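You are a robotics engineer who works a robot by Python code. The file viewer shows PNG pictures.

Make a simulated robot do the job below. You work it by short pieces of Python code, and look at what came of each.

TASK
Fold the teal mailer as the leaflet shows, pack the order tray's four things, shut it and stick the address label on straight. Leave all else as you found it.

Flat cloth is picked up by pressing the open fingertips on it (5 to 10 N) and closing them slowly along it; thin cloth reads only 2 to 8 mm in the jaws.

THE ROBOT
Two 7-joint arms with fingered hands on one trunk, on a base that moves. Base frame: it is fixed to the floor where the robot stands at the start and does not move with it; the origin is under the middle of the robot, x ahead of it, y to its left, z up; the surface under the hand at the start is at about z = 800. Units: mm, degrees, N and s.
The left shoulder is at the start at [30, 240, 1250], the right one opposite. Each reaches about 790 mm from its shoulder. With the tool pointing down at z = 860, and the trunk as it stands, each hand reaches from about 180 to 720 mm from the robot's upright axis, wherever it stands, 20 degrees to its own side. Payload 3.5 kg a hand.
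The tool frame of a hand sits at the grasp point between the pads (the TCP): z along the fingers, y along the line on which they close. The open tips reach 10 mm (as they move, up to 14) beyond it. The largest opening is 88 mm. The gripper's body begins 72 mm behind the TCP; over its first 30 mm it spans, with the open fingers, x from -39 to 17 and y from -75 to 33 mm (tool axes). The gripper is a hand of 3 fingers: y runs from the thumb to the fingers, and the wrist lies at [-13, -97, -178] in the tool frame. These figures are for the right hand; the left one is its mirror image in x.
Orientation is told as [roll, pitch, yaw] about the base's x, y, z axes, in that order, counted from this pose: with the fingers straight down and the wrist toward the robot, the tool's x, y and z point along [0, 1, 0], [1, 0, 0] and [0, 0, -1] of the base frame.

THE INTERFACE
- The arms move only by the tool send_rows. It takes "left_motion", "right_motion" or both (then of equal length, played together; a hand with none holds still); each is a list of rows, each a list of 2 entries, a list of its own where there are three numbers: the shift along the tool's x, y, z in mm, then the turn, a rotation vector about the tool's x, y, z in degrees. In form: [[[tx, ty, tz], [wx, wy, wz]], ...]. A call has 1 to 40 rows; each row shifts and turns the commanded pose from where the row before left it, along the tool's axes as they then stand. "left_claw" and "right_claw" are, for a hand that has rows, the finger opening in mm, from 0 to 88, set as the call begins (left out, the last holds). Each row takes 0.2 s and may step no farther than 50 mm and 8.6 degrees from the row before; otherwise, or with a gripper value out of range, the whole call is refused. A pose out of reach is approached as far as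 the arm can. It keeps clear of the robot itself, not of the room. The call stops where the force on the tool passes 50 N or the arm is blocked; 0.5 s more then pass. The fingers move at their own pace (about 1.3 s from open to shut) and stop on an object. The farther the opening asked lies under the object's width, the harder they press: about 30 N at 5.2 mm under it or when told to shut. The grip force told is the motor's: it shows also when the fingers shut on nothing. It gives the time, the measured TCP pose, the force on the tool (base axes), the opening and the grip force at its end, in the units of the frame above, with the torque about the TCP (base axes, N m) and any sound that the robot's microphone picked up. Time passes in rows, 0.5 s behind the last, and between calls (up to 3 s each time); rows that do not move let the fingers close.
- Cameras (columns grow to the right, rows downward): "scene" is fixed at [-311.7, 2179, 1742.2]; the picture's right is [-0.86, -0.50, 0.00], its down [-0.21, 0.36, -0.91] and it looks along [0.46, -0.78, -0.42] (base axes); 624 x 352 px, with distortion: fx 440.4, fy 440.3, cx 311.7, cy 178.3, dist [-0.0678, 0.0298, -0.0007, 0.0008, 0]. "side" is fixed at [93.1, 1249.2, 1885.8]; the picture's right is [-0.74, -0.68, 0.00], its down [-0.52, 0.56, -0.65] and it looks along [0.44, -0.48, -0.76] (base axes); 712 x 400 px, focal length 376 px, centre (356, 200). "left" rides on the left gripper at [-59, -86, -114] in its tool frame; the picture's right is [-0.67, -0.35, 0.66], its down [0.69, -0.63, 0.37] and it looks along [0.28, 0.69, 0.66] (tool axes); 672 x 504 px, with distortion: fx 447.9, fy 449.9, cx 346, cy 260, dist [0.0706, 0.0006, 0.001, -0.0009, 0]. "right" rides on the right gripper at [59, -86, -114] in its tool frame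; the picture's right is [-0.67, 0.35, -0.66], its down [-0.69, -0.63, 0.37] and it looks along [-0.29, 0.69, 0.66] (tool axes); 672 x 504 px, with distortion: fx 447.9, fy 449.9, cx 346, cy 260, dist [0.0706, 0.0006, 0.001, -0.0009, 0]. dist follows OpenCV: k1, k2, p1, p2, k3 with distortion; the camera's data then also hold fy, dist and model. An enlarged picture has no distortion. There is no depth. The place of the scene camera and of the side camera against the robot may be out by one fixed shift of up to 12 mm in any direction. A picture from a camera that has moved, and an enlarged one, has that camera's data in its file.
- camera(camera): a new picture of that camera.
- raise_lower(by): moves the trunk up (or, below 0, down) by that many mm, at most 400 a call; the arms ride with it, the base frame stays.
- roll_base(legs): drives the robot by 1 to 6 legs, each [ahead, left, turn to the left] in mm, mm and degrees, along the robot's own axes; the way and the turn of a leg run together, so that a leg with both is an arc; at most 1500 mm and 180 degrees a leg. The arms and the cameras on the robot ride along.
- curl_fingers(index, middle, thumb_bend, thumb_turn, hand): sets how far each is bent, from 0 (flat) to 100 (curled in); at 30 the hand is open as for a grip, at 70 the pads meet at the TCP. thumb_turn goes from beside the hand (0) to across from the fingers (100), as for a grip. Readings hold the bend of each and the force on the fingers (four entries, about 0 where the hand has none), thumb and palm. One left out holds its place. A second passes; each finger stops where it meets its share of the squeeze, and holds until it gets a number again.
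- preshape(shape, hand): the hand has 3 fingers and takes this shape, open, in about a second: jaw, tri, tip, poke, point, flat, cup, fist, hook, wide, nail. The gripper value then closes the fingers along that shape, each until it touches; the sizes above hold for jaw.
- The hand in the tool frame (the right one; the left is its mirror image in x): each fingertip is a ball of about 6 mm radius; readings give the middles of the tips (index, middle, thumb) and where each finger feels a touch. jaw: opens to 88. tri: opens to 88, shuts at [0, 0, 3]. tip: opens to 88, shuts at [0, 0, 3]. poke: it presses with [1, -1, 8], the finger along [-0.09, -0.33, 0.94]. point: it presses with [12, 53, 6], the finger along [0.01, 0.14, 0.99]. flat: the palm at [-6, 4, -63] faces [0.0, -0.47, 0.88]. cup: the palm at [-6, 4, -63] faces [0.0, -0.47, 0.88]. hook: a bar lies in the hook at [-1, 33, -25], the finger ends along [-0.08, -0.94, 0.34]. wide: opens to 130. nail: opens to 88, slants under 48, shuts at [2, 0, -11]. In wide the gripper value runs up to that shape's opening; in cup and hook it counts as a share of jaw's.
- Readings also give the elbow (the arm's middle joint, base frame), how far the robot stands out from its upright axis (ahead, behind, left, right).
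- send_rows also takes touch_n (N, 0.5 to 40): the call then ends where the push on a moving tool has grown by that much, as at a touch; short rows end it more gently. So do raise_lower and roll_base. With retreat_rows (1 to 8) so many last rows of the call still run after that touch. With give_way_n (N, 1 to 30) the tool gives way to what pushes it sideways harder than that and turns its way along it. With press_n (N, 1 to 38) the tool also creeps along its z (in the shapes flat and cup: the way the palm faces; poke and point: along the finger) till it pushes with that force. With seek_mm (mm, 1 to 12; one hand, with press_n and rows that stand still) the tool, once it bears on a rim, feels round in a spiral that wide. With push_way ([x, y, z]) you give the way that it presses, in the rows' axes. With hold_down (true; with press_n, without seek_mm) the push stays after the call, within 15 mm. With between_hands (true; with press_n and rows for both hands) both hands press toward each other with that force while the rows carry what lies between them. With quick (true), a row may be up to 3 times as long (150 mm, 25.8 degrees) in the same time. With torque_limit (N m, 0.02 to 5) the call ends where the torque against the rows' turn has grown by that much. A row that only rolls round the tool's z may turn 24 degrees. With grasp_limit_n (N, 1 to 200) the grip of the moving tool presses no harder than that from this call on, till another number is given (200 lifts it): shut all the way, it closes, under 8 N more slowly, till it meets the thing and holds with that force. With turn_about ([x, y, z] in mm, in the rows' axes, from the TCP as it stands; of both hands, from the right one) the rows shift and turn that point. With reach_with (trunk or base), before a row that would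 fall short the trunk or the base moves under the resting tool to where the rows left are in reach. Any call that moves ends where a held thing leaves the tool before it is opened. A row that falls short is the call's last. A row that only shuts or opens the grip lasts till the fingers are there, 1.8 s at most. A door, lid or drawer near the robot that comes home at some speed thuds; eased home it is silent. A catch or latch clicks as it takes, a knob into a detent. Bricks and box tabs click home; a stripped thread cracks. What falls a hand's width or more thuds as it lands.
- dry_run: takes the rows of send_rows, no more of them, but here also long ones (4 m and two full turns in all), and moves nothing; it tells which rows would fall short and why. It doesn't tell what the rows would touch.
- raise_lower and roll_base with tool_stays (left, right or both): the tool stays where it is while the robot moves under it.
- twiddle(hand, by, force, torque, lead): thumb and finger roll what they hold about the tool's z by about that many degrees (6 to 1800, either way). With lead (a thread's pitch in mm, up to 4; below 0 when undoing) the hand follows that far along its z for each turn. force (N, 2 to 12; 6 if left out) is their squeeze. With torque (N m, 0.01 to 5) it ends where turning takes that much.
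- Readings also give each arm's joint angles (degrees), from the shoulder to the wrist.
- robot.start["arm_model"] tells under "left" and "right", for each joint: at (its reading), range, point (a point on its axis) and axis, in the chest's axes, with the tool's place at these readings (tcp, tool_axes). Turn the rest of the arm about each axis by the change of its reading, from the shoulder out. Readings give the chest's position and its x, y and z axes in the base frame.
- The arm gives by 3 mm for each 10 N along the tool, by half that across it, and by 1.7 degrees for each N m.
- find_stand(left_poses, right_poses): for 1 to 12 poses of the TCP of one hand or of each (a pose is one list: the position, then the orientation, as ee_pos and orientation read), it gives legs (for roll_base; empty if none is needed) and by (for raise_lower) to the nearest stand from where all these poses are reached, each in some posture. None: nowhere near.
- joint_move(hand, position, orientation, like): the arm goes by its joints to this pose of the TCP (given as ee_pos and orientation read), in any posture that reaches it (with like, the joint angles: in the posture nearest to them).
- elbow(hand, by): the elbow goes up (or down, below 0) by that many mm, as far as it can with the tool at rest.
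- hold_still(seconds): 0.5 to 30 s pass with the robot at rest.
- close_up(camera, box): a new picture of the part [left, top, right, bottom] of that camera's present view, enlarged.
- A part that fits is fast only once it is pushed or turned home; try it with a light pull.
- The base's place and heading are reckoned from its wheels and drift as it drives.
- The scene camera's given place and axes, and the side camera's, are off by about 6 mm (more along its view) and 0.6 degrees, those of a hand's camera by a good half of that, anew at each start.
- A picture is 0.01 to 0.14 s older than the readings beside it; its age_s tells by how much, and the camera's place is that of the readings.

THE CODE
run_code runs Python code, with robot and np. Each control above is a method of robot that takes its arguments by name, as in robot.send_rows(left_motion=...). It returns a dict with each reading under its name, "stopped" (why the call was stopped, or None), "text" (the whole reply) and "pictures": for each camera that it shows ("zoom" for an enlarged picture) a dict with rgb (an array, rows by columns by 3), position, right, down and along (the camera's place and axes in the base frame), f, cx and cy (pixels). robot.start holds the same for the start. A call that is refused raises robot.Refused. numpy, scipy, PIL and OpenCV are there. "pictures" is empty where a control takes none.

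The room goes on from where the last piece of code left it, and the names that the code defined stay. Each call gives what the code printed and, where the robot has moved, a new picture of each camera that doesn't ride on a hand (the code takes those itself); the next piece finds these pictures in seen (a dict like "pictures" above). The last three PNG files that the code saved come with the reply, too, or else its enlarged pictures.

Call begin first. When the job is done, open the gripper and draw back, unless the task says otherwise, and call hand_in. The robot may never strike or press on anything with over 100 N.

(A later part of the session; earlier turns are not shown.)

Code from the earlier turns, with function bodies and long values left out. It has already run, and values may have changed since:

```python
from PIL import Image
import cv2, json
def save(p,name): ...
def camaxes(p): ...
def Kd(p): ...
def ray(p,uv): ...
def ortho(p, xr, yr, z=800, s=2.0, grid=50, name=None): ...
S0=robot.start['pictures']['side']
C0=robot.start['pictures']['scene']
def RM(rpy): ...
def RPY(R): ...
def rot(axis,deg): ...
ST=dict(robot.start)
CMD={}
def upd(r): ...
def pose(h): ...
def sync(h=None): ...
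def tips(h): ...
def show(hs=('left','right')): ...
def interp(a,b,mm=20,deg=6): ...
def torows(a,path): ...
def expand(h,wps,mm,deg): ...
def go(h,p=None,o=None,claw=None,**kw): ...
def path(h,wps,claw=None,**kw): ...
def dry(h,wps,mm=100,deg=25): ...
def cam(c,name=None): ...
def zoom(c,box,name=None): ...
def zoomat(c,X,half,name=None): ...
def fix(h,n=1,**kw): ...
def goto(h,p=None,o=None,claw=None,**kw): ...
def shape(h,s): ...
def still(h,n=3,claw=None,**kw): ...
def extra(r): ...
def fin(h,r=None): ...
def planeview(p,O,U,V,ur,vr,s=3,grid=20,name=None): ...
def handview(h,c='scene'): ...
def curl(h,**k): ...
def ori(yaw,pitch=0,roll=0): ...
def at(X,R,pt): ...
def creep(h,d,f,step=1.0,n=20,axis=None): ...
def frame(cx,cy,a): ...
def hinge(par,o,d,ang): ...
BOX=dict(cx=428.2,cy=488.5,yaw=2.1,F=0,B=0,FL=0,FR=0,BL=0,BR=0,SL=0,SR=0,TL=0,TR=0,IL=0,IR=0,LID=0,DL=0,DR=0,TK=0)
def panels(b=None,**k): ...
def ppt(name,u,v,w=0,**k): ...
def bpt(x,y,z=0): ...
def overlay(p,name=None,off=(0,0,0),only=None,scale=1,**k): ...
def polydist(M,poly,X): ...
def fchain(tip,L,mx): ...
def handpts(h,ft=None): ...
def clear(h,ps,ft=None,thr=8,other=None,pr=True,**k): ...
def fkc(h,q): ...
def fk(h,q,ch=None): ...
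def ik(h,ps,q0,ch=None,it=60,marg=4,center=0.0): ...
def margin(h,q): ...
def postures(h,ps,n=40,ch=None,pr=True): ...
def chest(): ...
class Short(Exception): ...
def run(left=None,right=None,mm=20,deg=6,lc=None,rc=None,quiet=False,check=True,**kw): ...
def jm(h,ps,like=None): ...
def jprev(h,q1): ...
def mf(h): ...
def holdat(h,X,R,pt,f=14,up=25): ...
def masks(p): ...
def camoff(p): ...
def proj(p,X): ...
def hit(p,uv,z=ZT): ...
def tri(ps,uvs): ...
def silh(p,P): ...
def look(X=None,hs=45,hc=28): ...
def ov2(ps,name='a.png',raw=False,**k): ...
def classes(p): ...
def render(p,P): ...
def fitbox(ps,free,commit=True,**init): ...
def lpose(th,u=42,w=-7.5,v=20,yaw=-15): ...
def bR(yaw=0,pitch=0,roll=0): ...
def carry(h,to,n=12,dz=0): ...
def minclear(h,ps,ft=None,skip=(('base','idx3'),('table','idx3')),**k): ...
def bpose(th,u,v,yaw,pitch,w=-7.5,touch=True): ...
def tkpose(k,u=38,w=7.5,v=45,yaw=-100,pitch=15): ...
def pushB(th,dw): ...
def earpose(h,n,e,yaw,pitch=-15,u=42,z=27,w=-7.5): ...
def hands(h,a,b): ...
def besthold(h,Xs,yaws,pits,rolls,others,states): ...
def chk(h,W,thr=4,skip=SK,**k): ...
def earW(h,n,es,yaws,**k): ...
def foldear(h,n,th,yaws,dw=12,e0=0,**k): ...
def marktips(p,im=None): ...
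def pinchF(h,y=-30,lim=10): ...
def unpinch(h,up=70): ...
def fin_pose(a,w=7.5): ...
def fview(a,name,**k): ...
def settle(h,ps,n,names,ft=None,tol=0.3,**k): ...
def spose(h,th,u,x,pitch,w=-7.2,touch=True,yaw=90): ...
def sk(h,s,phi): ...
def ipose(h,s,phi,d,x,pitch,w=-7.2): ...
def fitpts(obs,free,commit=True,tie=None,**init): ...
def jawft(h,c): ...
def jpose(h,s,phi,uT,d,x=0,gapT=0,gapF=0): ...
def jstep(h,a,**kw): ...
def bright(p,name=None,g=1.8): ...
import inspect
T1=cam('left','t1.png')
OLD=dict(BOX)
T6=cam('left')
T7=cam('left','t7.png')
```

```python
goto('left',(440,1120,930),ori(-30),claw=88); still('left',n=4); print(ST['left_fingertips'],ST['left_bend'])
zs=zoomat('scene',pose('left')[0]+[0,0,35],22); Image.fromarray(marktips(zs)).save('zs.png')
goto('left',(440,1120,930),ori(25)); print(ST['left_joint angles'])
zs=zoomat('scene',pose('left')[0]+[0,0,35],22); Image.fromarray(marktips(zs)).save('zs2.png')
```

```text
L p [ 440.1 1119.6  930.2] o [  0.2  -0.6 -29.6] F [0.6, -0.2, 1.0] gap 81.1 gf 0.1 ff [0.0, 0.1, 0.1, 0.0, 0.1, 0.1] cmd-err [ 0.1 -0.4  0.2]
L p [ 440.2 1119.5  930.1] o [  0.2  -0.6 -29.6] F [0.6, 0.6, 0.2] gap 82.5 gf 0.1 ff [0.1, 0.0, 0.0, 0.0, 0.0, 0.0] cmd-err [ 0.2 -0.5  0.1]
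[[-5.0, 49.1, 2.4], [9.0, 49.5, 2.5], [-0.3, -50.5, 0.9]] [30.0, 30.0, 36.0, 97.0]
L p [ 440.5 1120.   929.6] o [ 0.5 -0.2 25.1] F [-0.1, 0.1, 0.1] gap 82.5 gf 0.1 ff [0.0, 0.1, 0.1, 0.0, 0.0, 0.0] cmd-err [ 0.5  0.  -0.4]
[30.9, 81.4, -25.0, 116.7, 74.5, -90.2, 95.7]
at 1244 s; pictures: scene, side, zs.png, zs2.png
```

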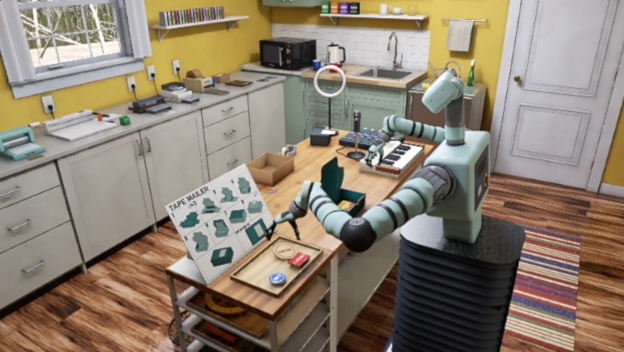

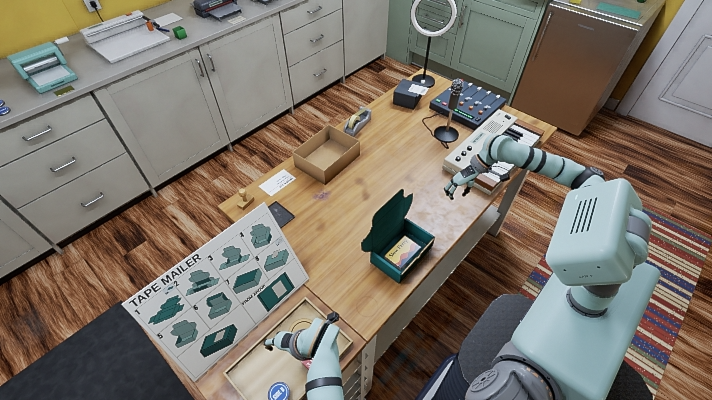

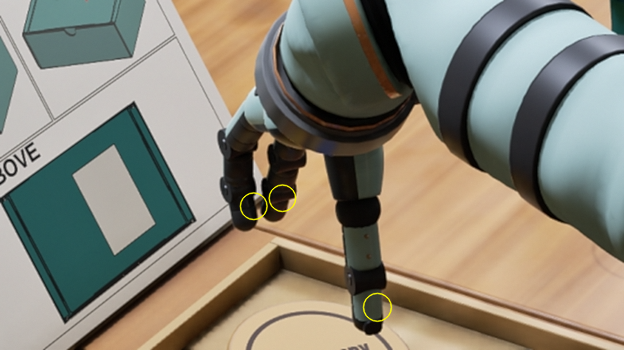

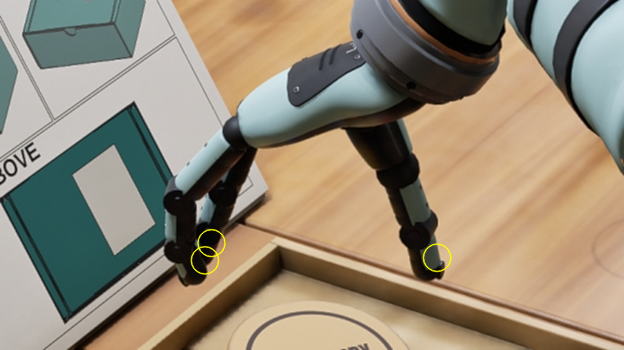

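```python
shape('left','jaw'); still('left',n=6,claw=50); print(ST['left_fingertips'])
z1=zoomat('scene',pose('left')[0]+[0,0,35],22)
shape('left','tip'); still('left',n=6,claw=50); print(ST['left_fingertips'])
z2=zoomat('scene',pose('left')[0]+[0,0,35],22)
shape('left','tri'); still('left',n=6,claw=50); print(ST['left_fingertips'])
z3=zoomat('scene',pose('left')[0]+[0,0,35],22)
Image.fromarray(np.hstack([np.asarray(z['rgb'])[:,120:520] for z in(z1,z2,z3)]).astype(np.uint8)).save('zs.png')
shape('left','jaw')
```

```text
L p [ 440.4 1119.9  929.3] o [ 0.5 -0.1 25.1] F [0.1, 0.4, 0.3] gap 50.6 gf 0.0 ff [0.0, 0.1, 0.0, 0.0, 0.1, 0.0] cmd-err [ 0.4 -0.1 -0.7]
[[-4.7, 31.6, 3.8], [8.7, 31.5, 2.7], [-0.1, -32.5, 3.4]]
L p [ 440.4 1119.9  929.3] o [ 0.5 -0.1 25.1] F [0.0, -0.3, 0.2] gap 50.6 gf 0.0 ff [0.1, 0.0, 0.1, 0.0, 0.0, 0.1] cmd-err [ 0.4 -0.1 -0.7]
[[0.2, 31.1, 3.1], [6.8, -2.5, -39.4], [0.2, -31.4, 3.7]]
L p [ 440.4 1119.9  929.3] o [ 0.5 -0.1 25.1] F [-0.5, 0.2, -0.5] gap 49.9 gf 0.0 ff [0.0, 0.0, 0.0, 0.0, 0.1, 0.0] cmd-err [ 0.4 -0.1 -0.7]
[[-6.7, 30.6, 3.4], [7.0, 31.2, 3.3], [0.3, -30.4, 3.1]]
at 1254 s; pictures: scene, side, zs.png
```

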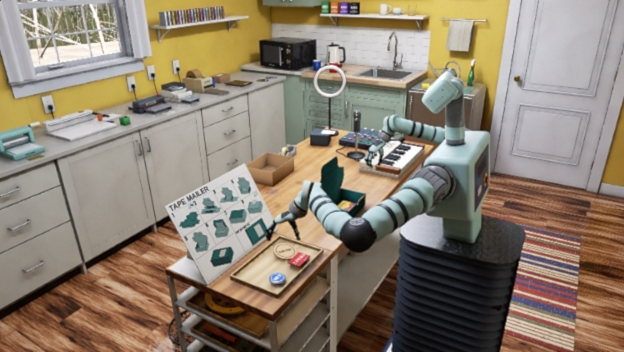

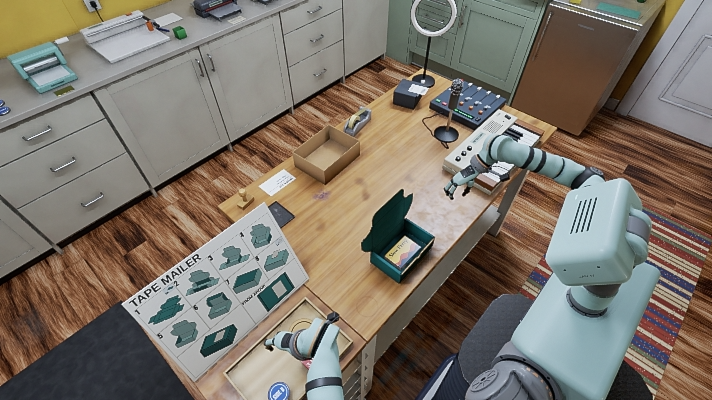

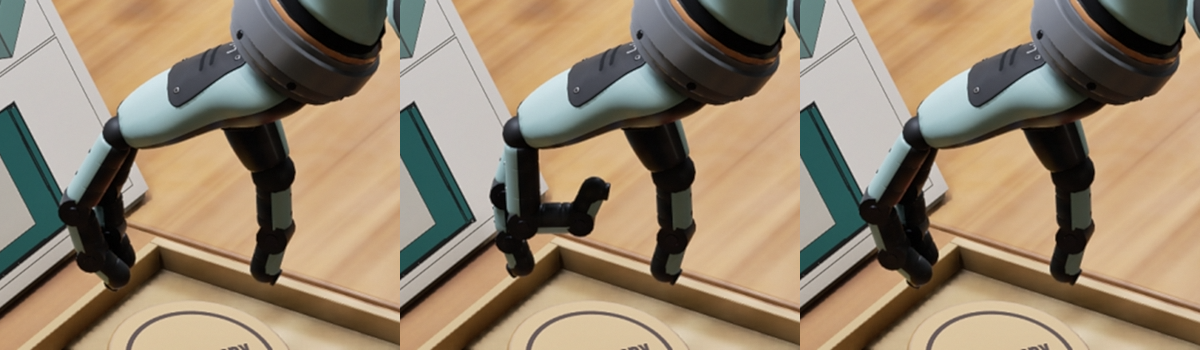

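```python
shape('left','wide')
goto('left',(470,1120,900),ori(-45),claw=110); T8=cam('left','t8.png')
goto('left',(420,1090,900),ori(-5)); T9=cam('left','t9.png')
from scipy.optimize import minimize
def ringscore(x,ps,r=35.6):
    c=x[:3]; n=np.array([x[3],x[4],1.]); n/=np.linalg.norm(n); a=np.cross([0,1,0],n); a/=np.linalg.norm(a); b=np.cross(n,a)
    t=np.linspace(0,2*np.pi,120,endpoint=False); s=0
    for p,g in ps:
        P=lambda rr: proj(p,c+rr*(np.cos(t)[:,None]*a+np.sin(t)[:,None]*b)).astype(np.float32)
        f=lambda uv: cv2.remap(g,uv[None,:,0],uv[None,:,1],cv2.INTER_LINEAR)[0]
        s+=np.mean(f(P(r))-0.5*(f(P(r+4))+f(P(r-4))))
    return s
def fitring(ps,x0):
    x=np.array(x0,float); sc=np.array([1,1,1,0.02,0.02])
    for sg in(5,3,1.5):
        G=[(p,cv2.GaussianBlur(np.asarray(p['rgb']).astype(np.float32).mean(2),(0,0),sg)) for p in ps]
        best=None
        for d in ([np.zeros(5)]+[np.random.randn(5)*2.5 for i in range(10 if sg==5 else 0)]):
            r=minimize(lambda y: ringscore(x+y*sc,G),d,method='Nelder-Mead',options=dict(initial_simplex=d+np.vstack([np.zeros(5),np.eye(5)*2]),xatol=0.02,fatol=0.01,maxiter=1500))
            if best is None or r.fun<best.fun: best=r
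        x=x+best.x*sc
    return x,best.fun
for ps in ([T7],[T8],[T9],[T7,T8,T9]):
    x,f=fitring(ps,[488,1046,820,-0.22,0.05]); print(np.round(x,3),round(f,1))
for ps in ([T1],):
    x,f=fitring(ps,[509,1043,820,0,0]); print('before',np.round(x,3),round(f,1))
```

```text
L p [ 469.6 1120.3  899.8] o [ -0.3   0.3 -44.9] F [-1.1, 0.5, -0.1] gap 111.4 gf 0.2 ff [0.1, 0.0, 0.1, 0.1, 0.0, 0.0] cmd-err [-0.4  0.3 -0.2]
L p [ 420.4 1090.7  900.3] o [ 0.3 -0.1 -5.2] F [-0.8, -0.5, 0.7] gap 111.4 gf 0.1 ff [0.0, 0.1, 0.0, 0.0, 0.0, 0.0] cmd-err [0.4 0.7 0.3]
[ 4.563220e+02  1.062232e+03  8.647760e+02 -1.500000e-02  6.000000e-03] -44.2
[ 4.918430e+02  1.045779e+03  8.173880e+02 -2.290000e-01  8.000000e-03] -88.4
[ 4.940820e+02  1.050495e+03  8.184030e+02 -2.330000e-01  6.000000e-03] -82.2
[ 4.887220e+02  1.048994e+03  8.241550e+02 -1.670000e-01 -4.000000e-02] -189.7
before [ 5.104340e+02  1.043448e+03  8.187060e+02 -0.000000e+00  4.000000e-03] -68.5
at 1262 s; pictures: scene, side, t8.png, t9.png
```

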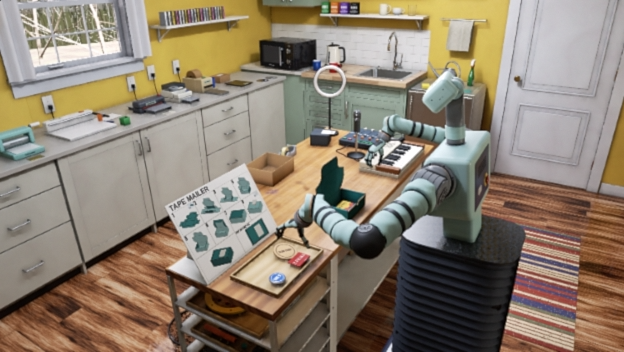

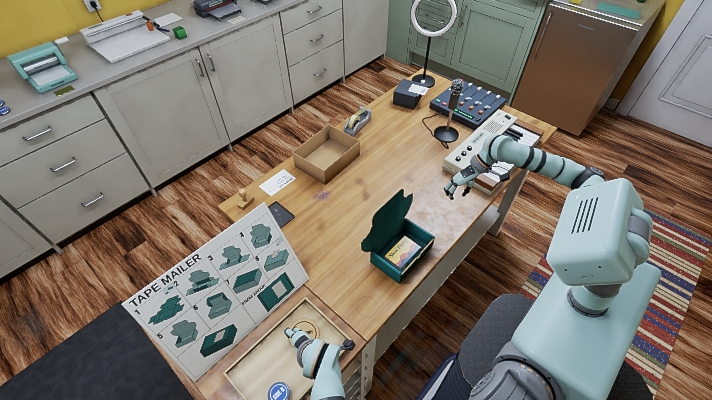

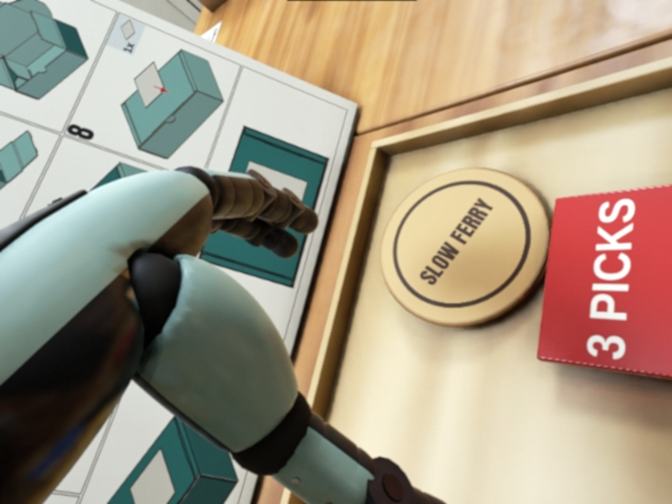

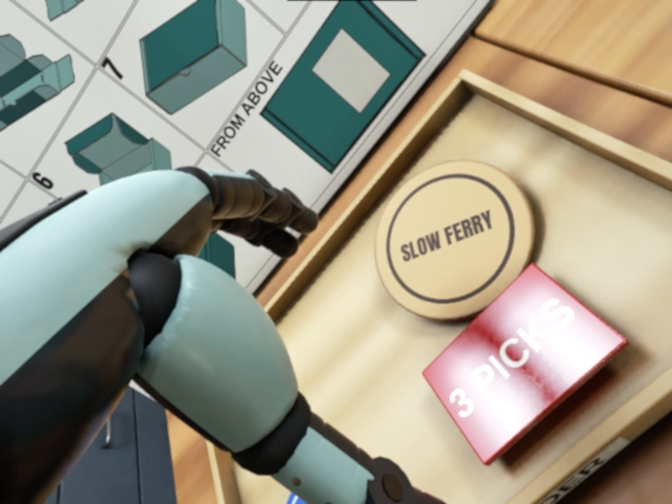

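```python
n=np.array([-0.23,0.007,1.]); n/=np.linalg.norm(n)
zt=-n; yt=np.array([0,-1.,0]); yt-=zt*(yt@zt); yt/=np.linalg.norm(yt); xt=np.cross(yt,zt)
R0=np.stack([xt,yt,zt],1); print(np.round(R0,2))
Rg=R0@rot([1,0,0],-3.5)   # thumb deeper
cm=np.array([489.3,1049.7,817.6])
print('thumb depth',(Rg@[0,-51,0.9])@zt,'finger depth',(Rg@[2,50,2.5])@zt)
Pg=cm+zt*1.2-xt*1.3
for ft in ([0,-51,0.9],[-5,50,2.5],[9,50,2.5]): X=Pg+Rg@ft; print(np.round(X,1),'below mid',round((X-cm)@zt,1))
dry('left',[(Pg-zt*50,Rg),(Pg,Rg)])
goto('left',Pg-zt*50,Rg,claw=110); goto('left',Pg-zt*18,Rg); print(ST['left_joint angles'],np.round(tips('left'),1))
T6=cam('left'); Image.fromarray(marktips(T6)).save('t6.png')
```

```text
[[ 0.97 -0.    0.22]
 [ 0.   -1.   -0.01]
 [ 0.22  0.01 -0.97]]
thumb depth 4.011796834857382 finger depth -0.5570899806881758
[ 489.3 1100.5  811.9] below mid 5.2
[483.2 999.6 815.9] below mid 0.6
[496.9 999.6 819. ] below mid 0.6
dry: every row is in reach
left fingertips at the last pose, as now bent (base frame): [[481.0, 989.0, 823.0], [495.0, 988.0, 824.0], [488.0, 1110.0, 816.0]]
L p [ 545.4 1158.   862.1] o [-2.5 -5.6  0.1] F [0.4, -0.1, -1.0] gap 111.4 gf 0.0 ff [0.0, 0.0, 0.1, 0.1, 0.0, 0.1] cmd-err [ 68.3 108.   -2.8]
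L p [686.9 923.6 914.8] o [-14.3  -2.7  -2.2] F [-0.6, -0.2, 0.8] gap 111.7 gf 0.2 ff [0.0, 1.1, 0.1, 0.0, 0.0, 0.0] cmd-err [ 202.6 -126.2   81.1]
[70.8, 32.3, -32.7, 44.5, 72.9, -63.2, 34.6] [[677.8 867.3 932.6]
 [691.4 865.1 936.4]
 [688.9 983.2 903.5]]
at 1270 s; pictures: scene, side, t6.png
```

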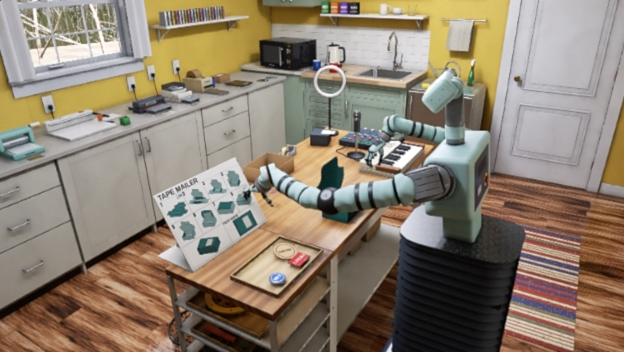

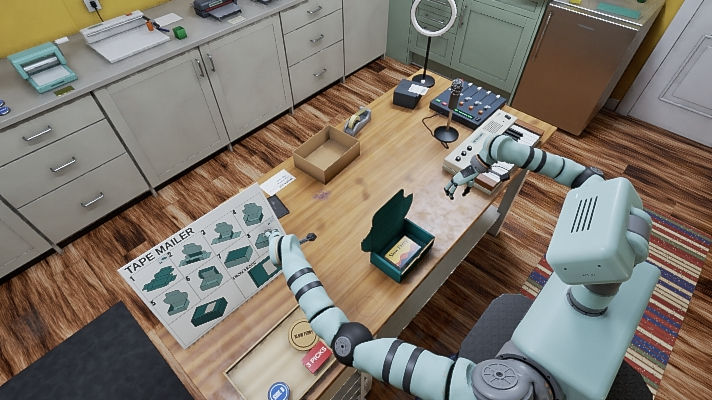

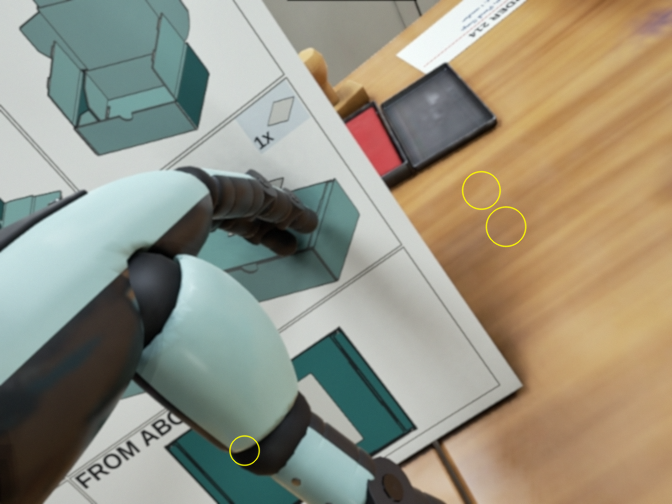

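```python
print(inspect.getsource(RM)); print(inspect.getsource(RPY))
R0=np.array([[0,1,0],[1,0,0],[0,0,-1.]])
import types
used=set()
def names(co):
    s=set(co.co_names)
    for c in co.co_consts:
        if isinstance(c,types.CodeType): s|=names(c)
    return s
for k_,v_ in list(globals().items()):
    if isinstance(v_,types.FunctionType) and v_.__globals__ is globals(): used|=names(v_.__code__)
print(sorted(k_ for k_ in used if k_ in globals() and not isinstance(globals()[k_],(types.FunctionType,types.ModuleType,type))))
sync(); show(); print(np.round(tips('left'),1))
T6=cam('left'); Image.fromarray(marktips(T6)).save('t6.png')
zd=zoom('side',[90,170,340,400],'zd.png'); zs=zoom('scene',[130,140,340,310],'zs.png')
```

```text
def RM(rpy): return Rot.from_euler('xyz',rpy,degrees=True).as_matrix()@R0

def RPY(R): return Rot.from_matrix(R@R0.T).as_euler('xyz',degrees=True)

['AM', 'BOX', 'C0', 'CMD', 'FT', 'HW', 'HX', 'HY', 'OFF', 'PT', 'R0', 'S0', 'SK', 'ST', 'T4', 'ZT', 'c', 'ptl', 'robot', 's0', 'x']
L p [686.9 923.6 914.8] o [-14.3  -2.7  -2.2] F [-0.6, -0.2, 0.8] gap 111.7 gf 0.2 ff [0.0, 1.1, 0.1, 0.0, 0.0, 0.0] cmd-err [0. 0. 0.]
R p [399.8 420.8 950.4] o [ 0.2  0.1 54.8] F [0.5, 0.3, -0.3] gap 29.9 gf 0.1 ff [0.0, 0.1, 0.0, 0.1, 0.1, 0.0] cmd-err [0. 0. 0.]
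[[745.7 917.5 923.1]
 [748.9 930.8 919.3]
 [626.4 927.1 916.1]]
at 1270 s; pictures: t6.png, zd.png, zs.png
```

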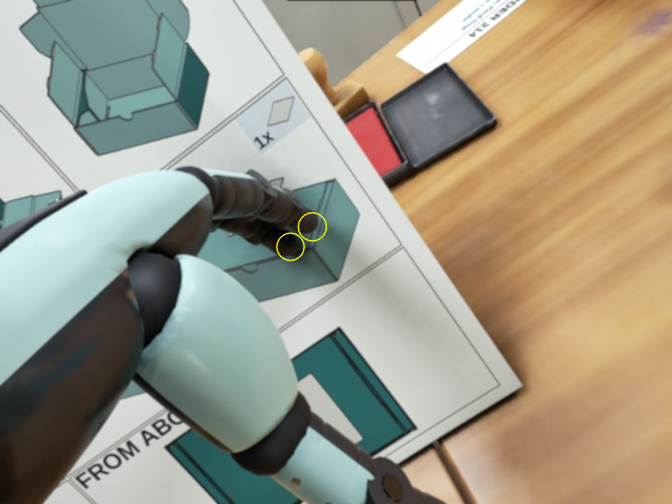

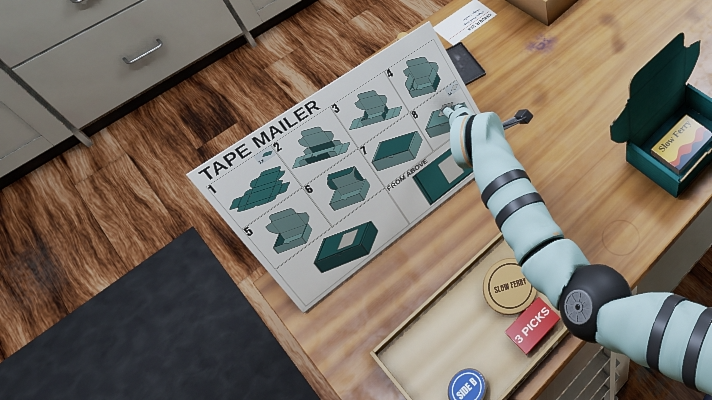

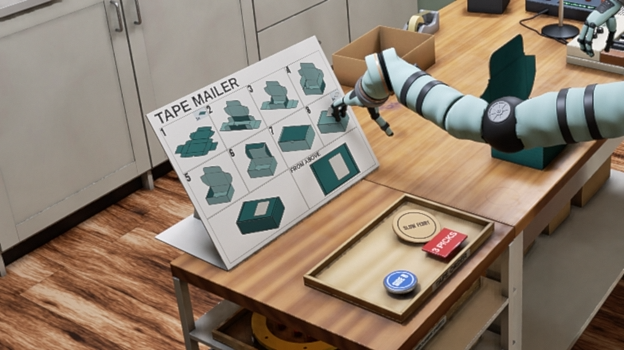

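```python
import linecache,re
src=[]
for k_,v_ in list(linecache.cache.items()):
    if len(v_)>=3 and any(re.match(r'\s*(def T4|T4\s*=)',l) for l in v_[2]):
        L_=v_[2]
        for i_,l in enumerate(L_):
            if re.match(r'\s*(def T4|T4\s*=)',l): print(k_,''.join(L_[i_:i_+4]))
for k_,v_ in list(globals().items()):
    if isinstance(v_,types.FunctionType) and v_.__globals__ is globals():
        nn=names(v_.__code__)&{'T4','c','x','s0','SK','HW'}
        if nn: print(k_,nn)
sync('left'); p_,R_=CMD['left']
go('left',p_+[-30,0,15],R_,mm=3)
zs=zoom('scene',[130,140,340,310],'zs.png')
```

```text
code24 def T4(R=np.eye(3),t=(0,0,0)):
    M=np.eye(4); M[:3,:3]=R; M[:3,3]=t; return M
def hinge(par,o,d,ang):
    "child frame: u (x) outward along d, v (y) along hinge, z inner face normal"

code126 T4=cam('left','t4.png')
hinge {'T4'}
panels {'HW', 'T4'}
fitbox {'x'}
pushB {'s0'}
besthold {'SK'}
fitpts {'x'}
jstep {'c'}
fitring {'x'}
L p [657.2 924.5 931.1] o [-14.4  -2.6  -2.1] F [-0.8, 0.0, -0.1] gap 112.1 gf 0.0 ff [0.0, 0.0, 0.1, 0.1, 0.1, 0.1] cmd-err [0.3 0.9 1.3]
at 1273 s; pictures: scene, side, zs.png
```

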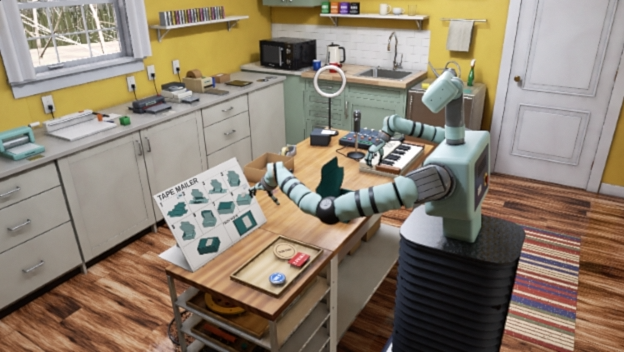

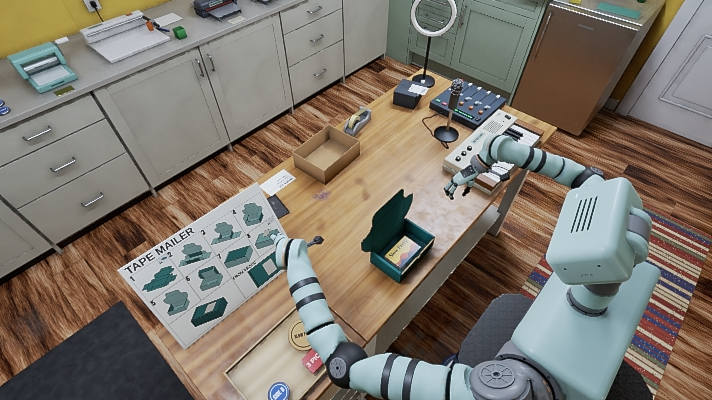

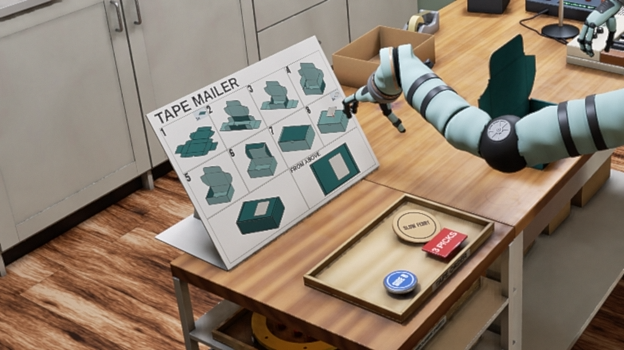

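```python
def T4(R=np.eye(3),t=(0,0,0)):
    M=np.eye(4); M[:3,:3]=R; M[:3,3]=t; return M
_KEEP={k_:globals()[k_] for k_ in ['AM','C0','FT','HW','HX','HY','PT','R0','S0','SK','T4','ZT','ptl','rot','RM','RPY','ori','pose','tips','at','cam','zoom','hit','proj','tri','go','goto','fix','sync','path','still','shape','curl','show','mf','dry','expand','torows','panels','ppt','bpt','clear','look','save','upd','extra','ray','ik','fk','jm']}
def guard():
    bad=[k for k,v in _KEEP.items() if globals()[k] is not v]
    assert not bad, 'overwritten: %s'%bad
if '_run0' not in globals(): _run0=run
def run(*a,**k):
    guard(); return _run0(*a,**k)
_goto0=goto
def goto(h,p=None,o=None,claw=None,**kw):
    sync(h); r=go(h,p,o,claw=claw,quiet=True,**kw)
    if not r['stopped']:
        e=np.linalg.norm(pose(h)[0]-CMD[h][0]); assert e<12,'pose error %.1f'%e
        fix(h)
    show(h); return r
_KEEP['goto']=goto
sync('left'); go('left',(560,860,950),ori(-10),mm=15)
sd=cam('side'); sc=cam('scene')
A_=np.asarray(S0['rgb']).astype(np.uint8)[170:400,90:340]; B_=np.asarray(sd['rgb']).astype(np.uint8)[170:400,90:340]
Image.fromarray(cv2.resize(np.hstack([A_,B_]),None,fx=3,fy=3,interpolation=cv2.INTER_CUBIC)).save('cmp.png')
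A_=np.asarray(C0['rgb']).astype(np.uint8)[140:310,130:340]; B_=np.asarray(sc['rgb']).astype(np.uint8)[140:310,130:340]
Image.fromarray(cv2.resize(np.hstack([A_,B_]),None,fx=3,fy=3,interpolation=cv2.INTER_CUBIC)).save('cmp2.png')
```

```text
L p [558.4 861.  951.1] o [-0.2 -0.3 -9.8] F [-0.1, 0.0, 0.0] gap 112.1 gf 0.2 ff [0.0, 0.1, 0.1, 0.0, 0.0, 0.1] cmd-err [-1.6  1.   1.1]
at 1275 s; pictures: scene, side, cmp.png, cmp2.png
```

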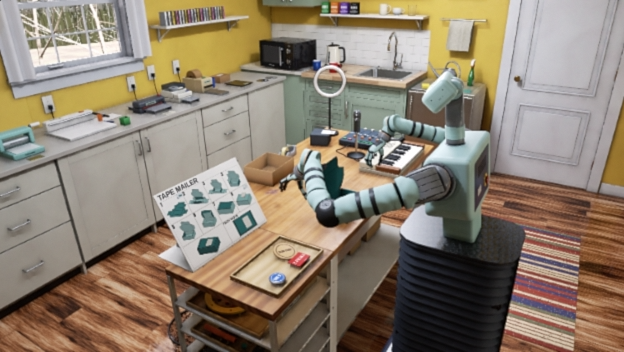

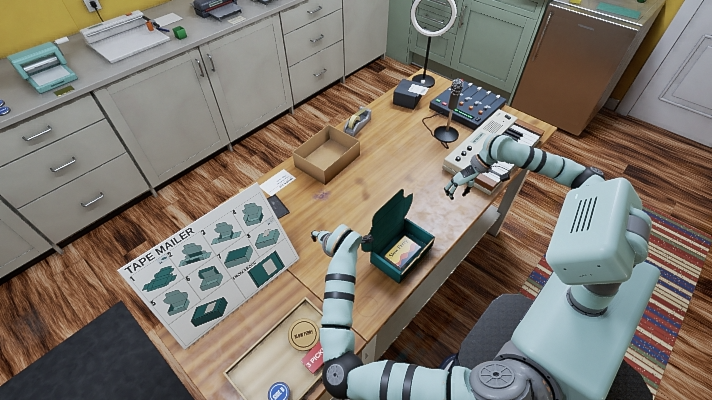

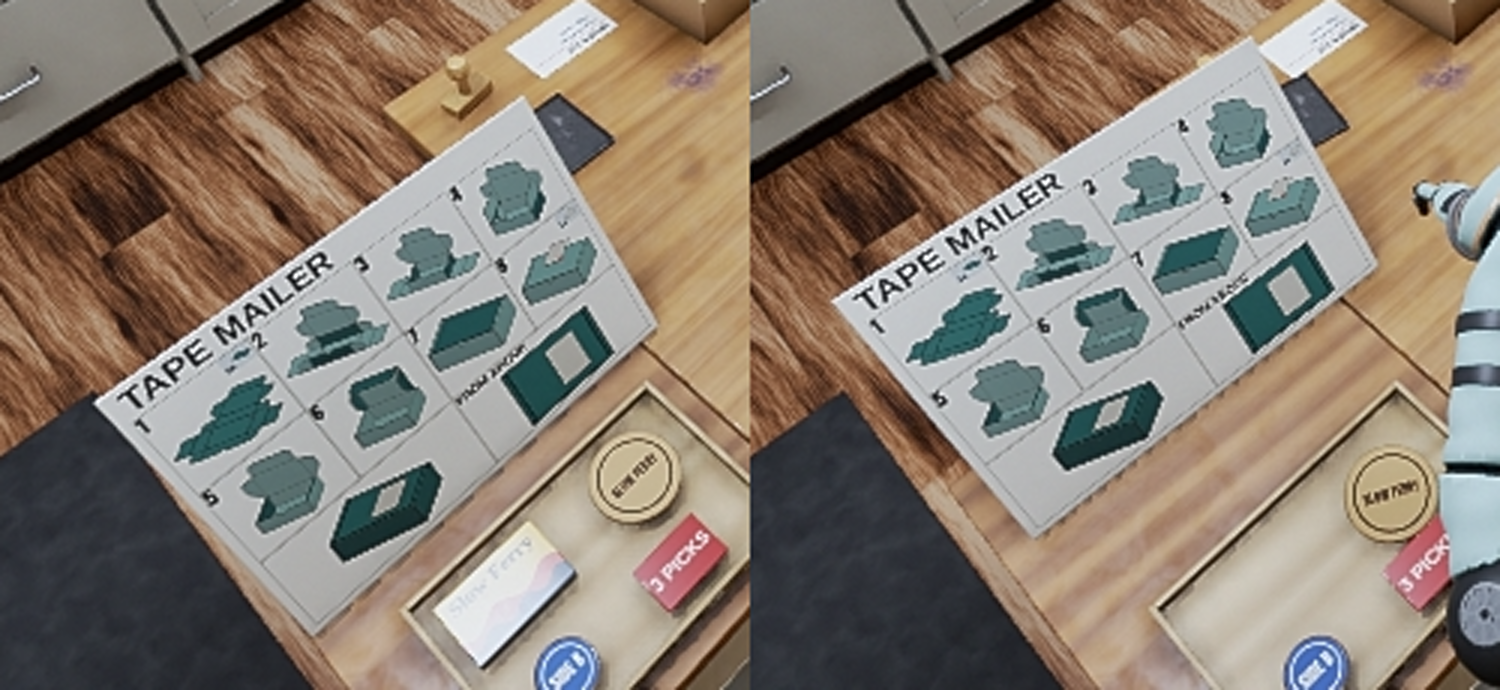

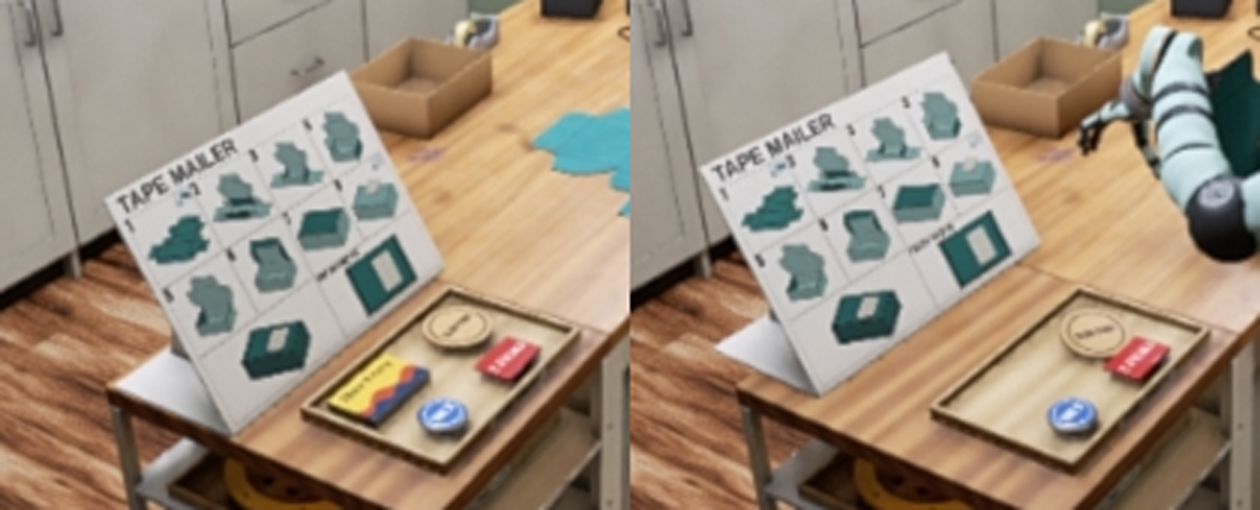

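```python
def H3(u,v,z=801,p=S0): return np.round(hit(p,(90+(u+0.5)/3-0.5,170+(v+0.5)/3-0.5),z)[0],1)
print('orig BL,BR',H3(314,635),H3(657,325)); print('now BL,BR',H3(1033-750,537),H3(1378-750,265))
print('ink orig',H3(558,93,808),H3(613,143,808),'now',H3(555,77,808),H3(599,128,808))
def TR(us,uc,k=0): 
    return tri([S0,C0],[(90+(us[0]+0.5)/3-0.5,170+(us[1]+0.5)/3-0.5),(130+(uc[0]+0.5)/3-0.5,140+(uc[1]+0.5)/3-0.5)])
print('TL0',TR((95,398),(105,197)),'TR0',TR((524,96),(345,70)))
print('TL',TR((832-750,298),(699-630,166)),'TR',TR((1254-750,38),(946-630,52)))
print('BL',TR((1033-750,537),(819-630,396)),'BR',TR((1378-750,265),(1041-630,244)))
goto('left',(570,800,930),ori(25)); print(ST['left_joint angles'])
K1=cam('left','k1.png')
zs=zoomat('scene',(780,1330,830),30,'zs.png')
```

```text
orig BL,BR [ 609.1 1335.   801. ] [611.2 916.9 801. ]
now BL,BR [ 706.5 1307.6  801. ] [690.  887.9 801. ]
ink orig [937.6 782.2 808. ] [827.3 788.2 808. ] now [961.1 767.7 808. ] [857.3 784.4 808. ]
TL0 (array([ 765.2153343 , 1336.79048444, 1061.57052532]), [2.0, 2.0]) TR0 (array([ 762.88121246,  916.98054407, 1061.06697986]), [1.4, 1.4])
TL (array([ 860.78189395, 1303.29967357, 1060.18856392]), [2.2, 2.2]) TR (array([ 840.88854238,  881.73926191, 1058.47141167]), [2.2, 2.2])
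BL (array([ 709.54761993, 1308.41165112,  798.50684207]), [1.5, 1.5]) BR (array([690.77366372, 887.65631058, 800.03032425]), [0.2, 0.2])
L p [570.6 798.8 931.2] o [-0.1  0.1 24.9] F [-0.3, -0.3, 0.5] gap 111.8 gf 0.0 ff [0.0, 0.1, 0.0, 0.0, 0.0, 0.0] cmd-err [ 0.6 -1.2  1.2]
[72.2, 24.8, -48.0, 78.5, 67.1, -119.5, 117.2]
at 1277 s; pictures: scene, side, k1.png, zs.png
```

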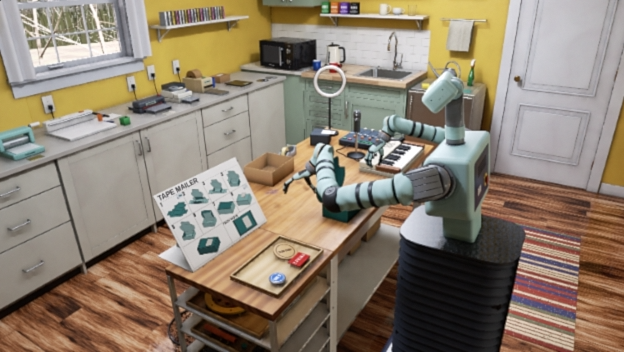

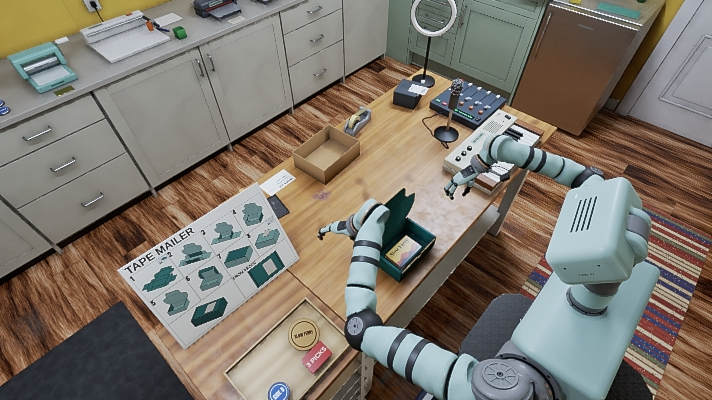

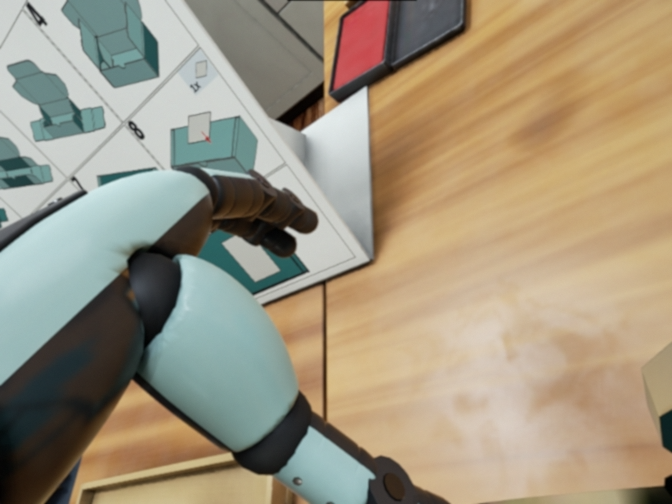

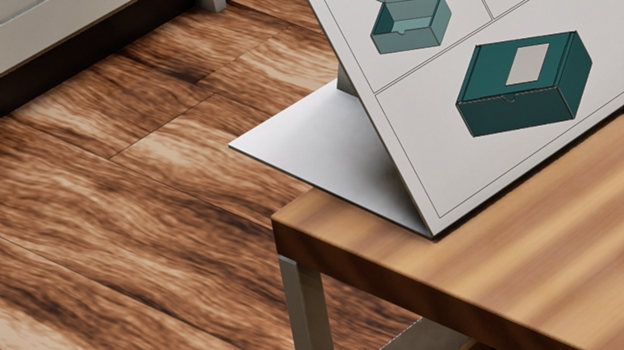

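```python
clear('left',pose('left'),thr=40)
go('left',(570,900,940),ori(15),mm=12,quiet=True)
goto('left',(480,1020,910),ori(-30),mm=15)
L=look(bpt(20,0,40),50,32)
ov2(L,'b34.png',**{k:OLD[k] for k in('cx','cy','yaw')})
```

```text
[('DL', 'th3', -4.3), ('TK', 'cam', 6.2)]
L p [ 479.6 1020.1  910.1] o [ -0.2   0.  -30.4] F [-0.9, 0.5, 0.1] gap 111.8 gf 0.1 ff [0.0, 0.1, 0.0, 0.1, 0.1, 0.0] cmd-err [-0.4  0.1  0.1]
at 1283 s; pictures: scene, side, b34.png
```

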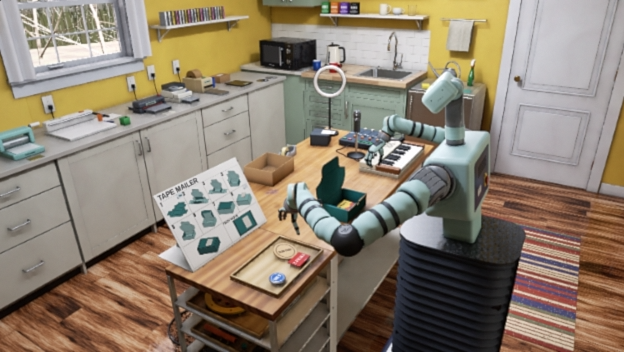

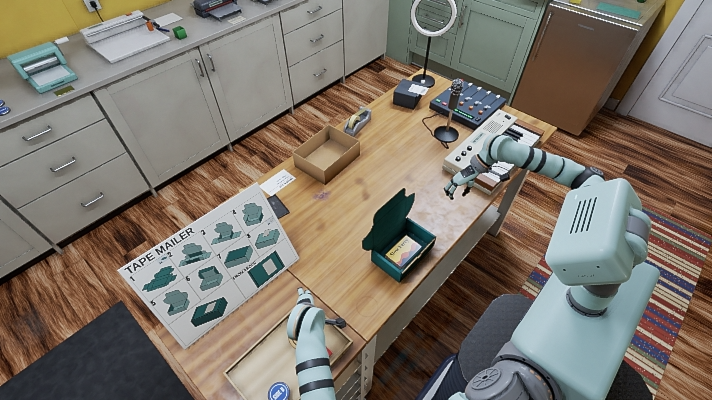

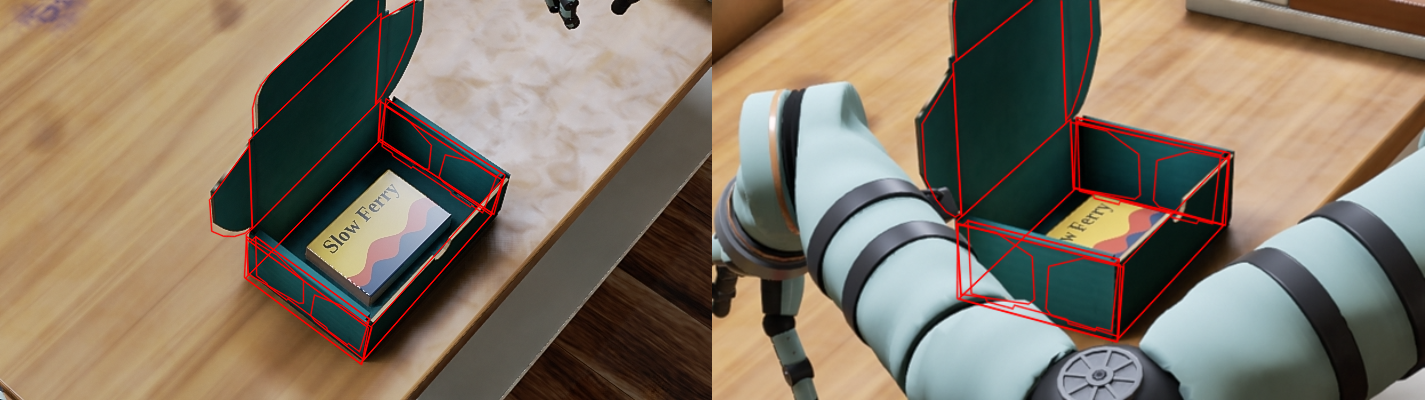

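```python
BOX.update(OLD)
fitbox(L,['cx','cy','yaw','LID'])
print(BOX['cx'],BOX['cy'],BOX['yaw'],BOX['LID'])
BOX.update(cx=BOX['cx']+0.9,cy=BOX['cy']-4.6,yaw=BOX['yaw']-1.0)
print(np.round(Rg,2),np.round(Pg,1),RPY(Rg))
dry('left',[(Pg-zt*60,Rg),(Pg,Rg)])
goto('left',Pg-zt*60,Rg,claw=110); print(ST['left_joint angles'],np.round(tips('left'),1))
T6=cam('left'); Image.fromarray(marktips(T6)).save('t6.png')
```

```text
{'cx': 449.5, 'cy': 638.8, 'yaw': -0.1, 'LID': 2.7} cost -32.9 best -84.9
449.5 638.8 -0.1 2.7
[[ 0.97 -0.02  0.22]
 [ 0.   -1.   -0.07]
 [ 0.22  0.07 -0.97]] [ 488.3 1049.7  816.1] [ 12.98167557  -3.79171036 -90.87340256]
dry: every row is in reach
left fingertips at the last pose, as now bent (base frame): [[482.0, 990.0, 822.0], [496.0, 989.0, 825.0], [489.0, 1111.0, 815.0]]
L p [ 473.8 1050.4  872.8] o [ 13.1  -3.7 -90.7] F [0.2, -0.4, 0.3] gap 111.8 gf 0.0 ff [0.0, 0.0, 0.0, 0.0, 0.0, 0.0] cmd-err [-1.1  0.3 -1.8]
[37.2, 60.4, -20.5, 81.0, 128.9, -89.9, -58.1] [[ 467.1  991.5  879.7]
 [ 481.6  989.3  883. ]
 [ 473.7 1111.1  873.1]]
at 1286 s; pictures: scene, side, t6.png
```

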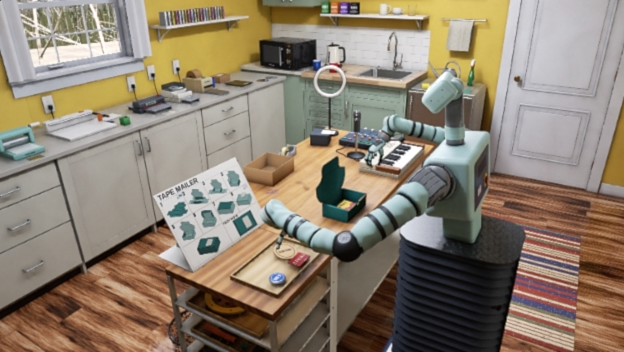

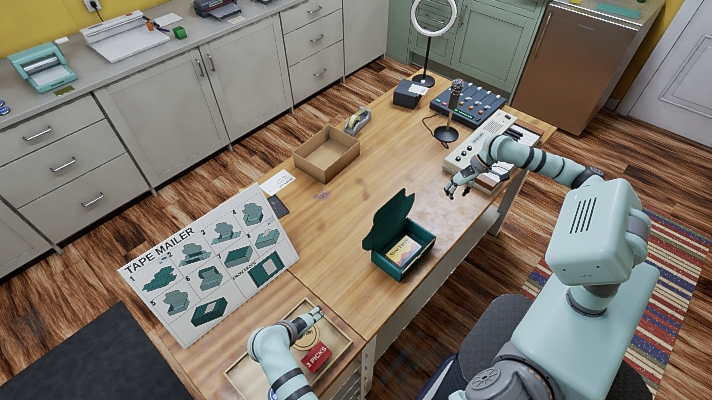

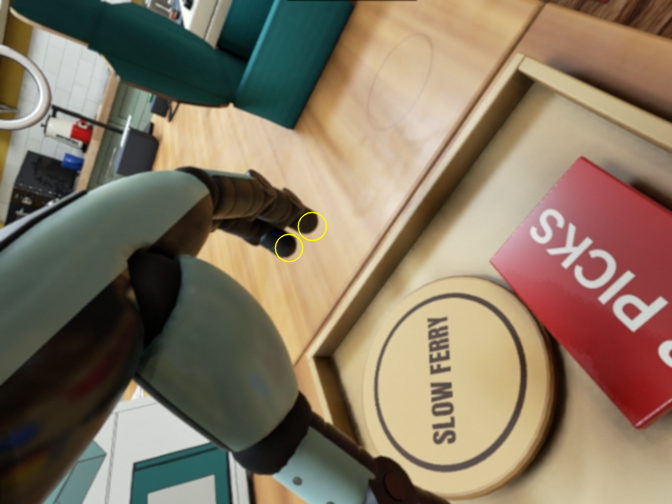

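```python
xx,ff_=fitring([T6],[490,1046,818,-0.23,0.0]); print(np.round(xx,3),ff_)
print('corrected',np.round(xx[:3]-pose('left')[1]@[0,3.5,2.3],1))
goto('left',Pg-zt*16,Rg,claw=106,mm=8)
go('left',Pg,Rg,mm=1.5,touch_n=2.5)
if not ST['stopped']: fix('left')
print(np.round(tips('left'),1))
T6=cam('left'); Image.fromarray(marktips(T6)).save('t6.png')
zs=zoomat('scene',(490,1050,820),22,'zs.png')
```

```text
[ 4.890520e+02  1.043128e+03  8.184210e+02 -2.270000e-01  1.100000e-02] -92.49287414550781
corrected [ 488.6 1046.8  820.4]
L p [ 483.4 1050.2  831.6] o [ 13.   -3.8 -90.8] F [0.2, 0.1, -0.2] gap 105.1 gf 0.0 ff [0.0, 0.1, 0.0, 0.0, 0.1, 0.0] cmd-err [-1.3  0.4 -0.1]
L p [ 488.4 1050.9  814.2] o [ 13.   -3.8 -90.8] F [0.2, -1.2, 0.0] gap 105.1 gf 0.0 ff [0.1, 0.0, 0.1, 0.0, 0.0, 0.0] cmd-err [ 0.1  1.2 -1.9]
[[ 482.6  991.6  822. ]
 [ 497.8  991.   822.6]
 [ 489.1 1108.4  815.8]]
at 1291 s; pictures: scene, side, t6.png, zs.png
```

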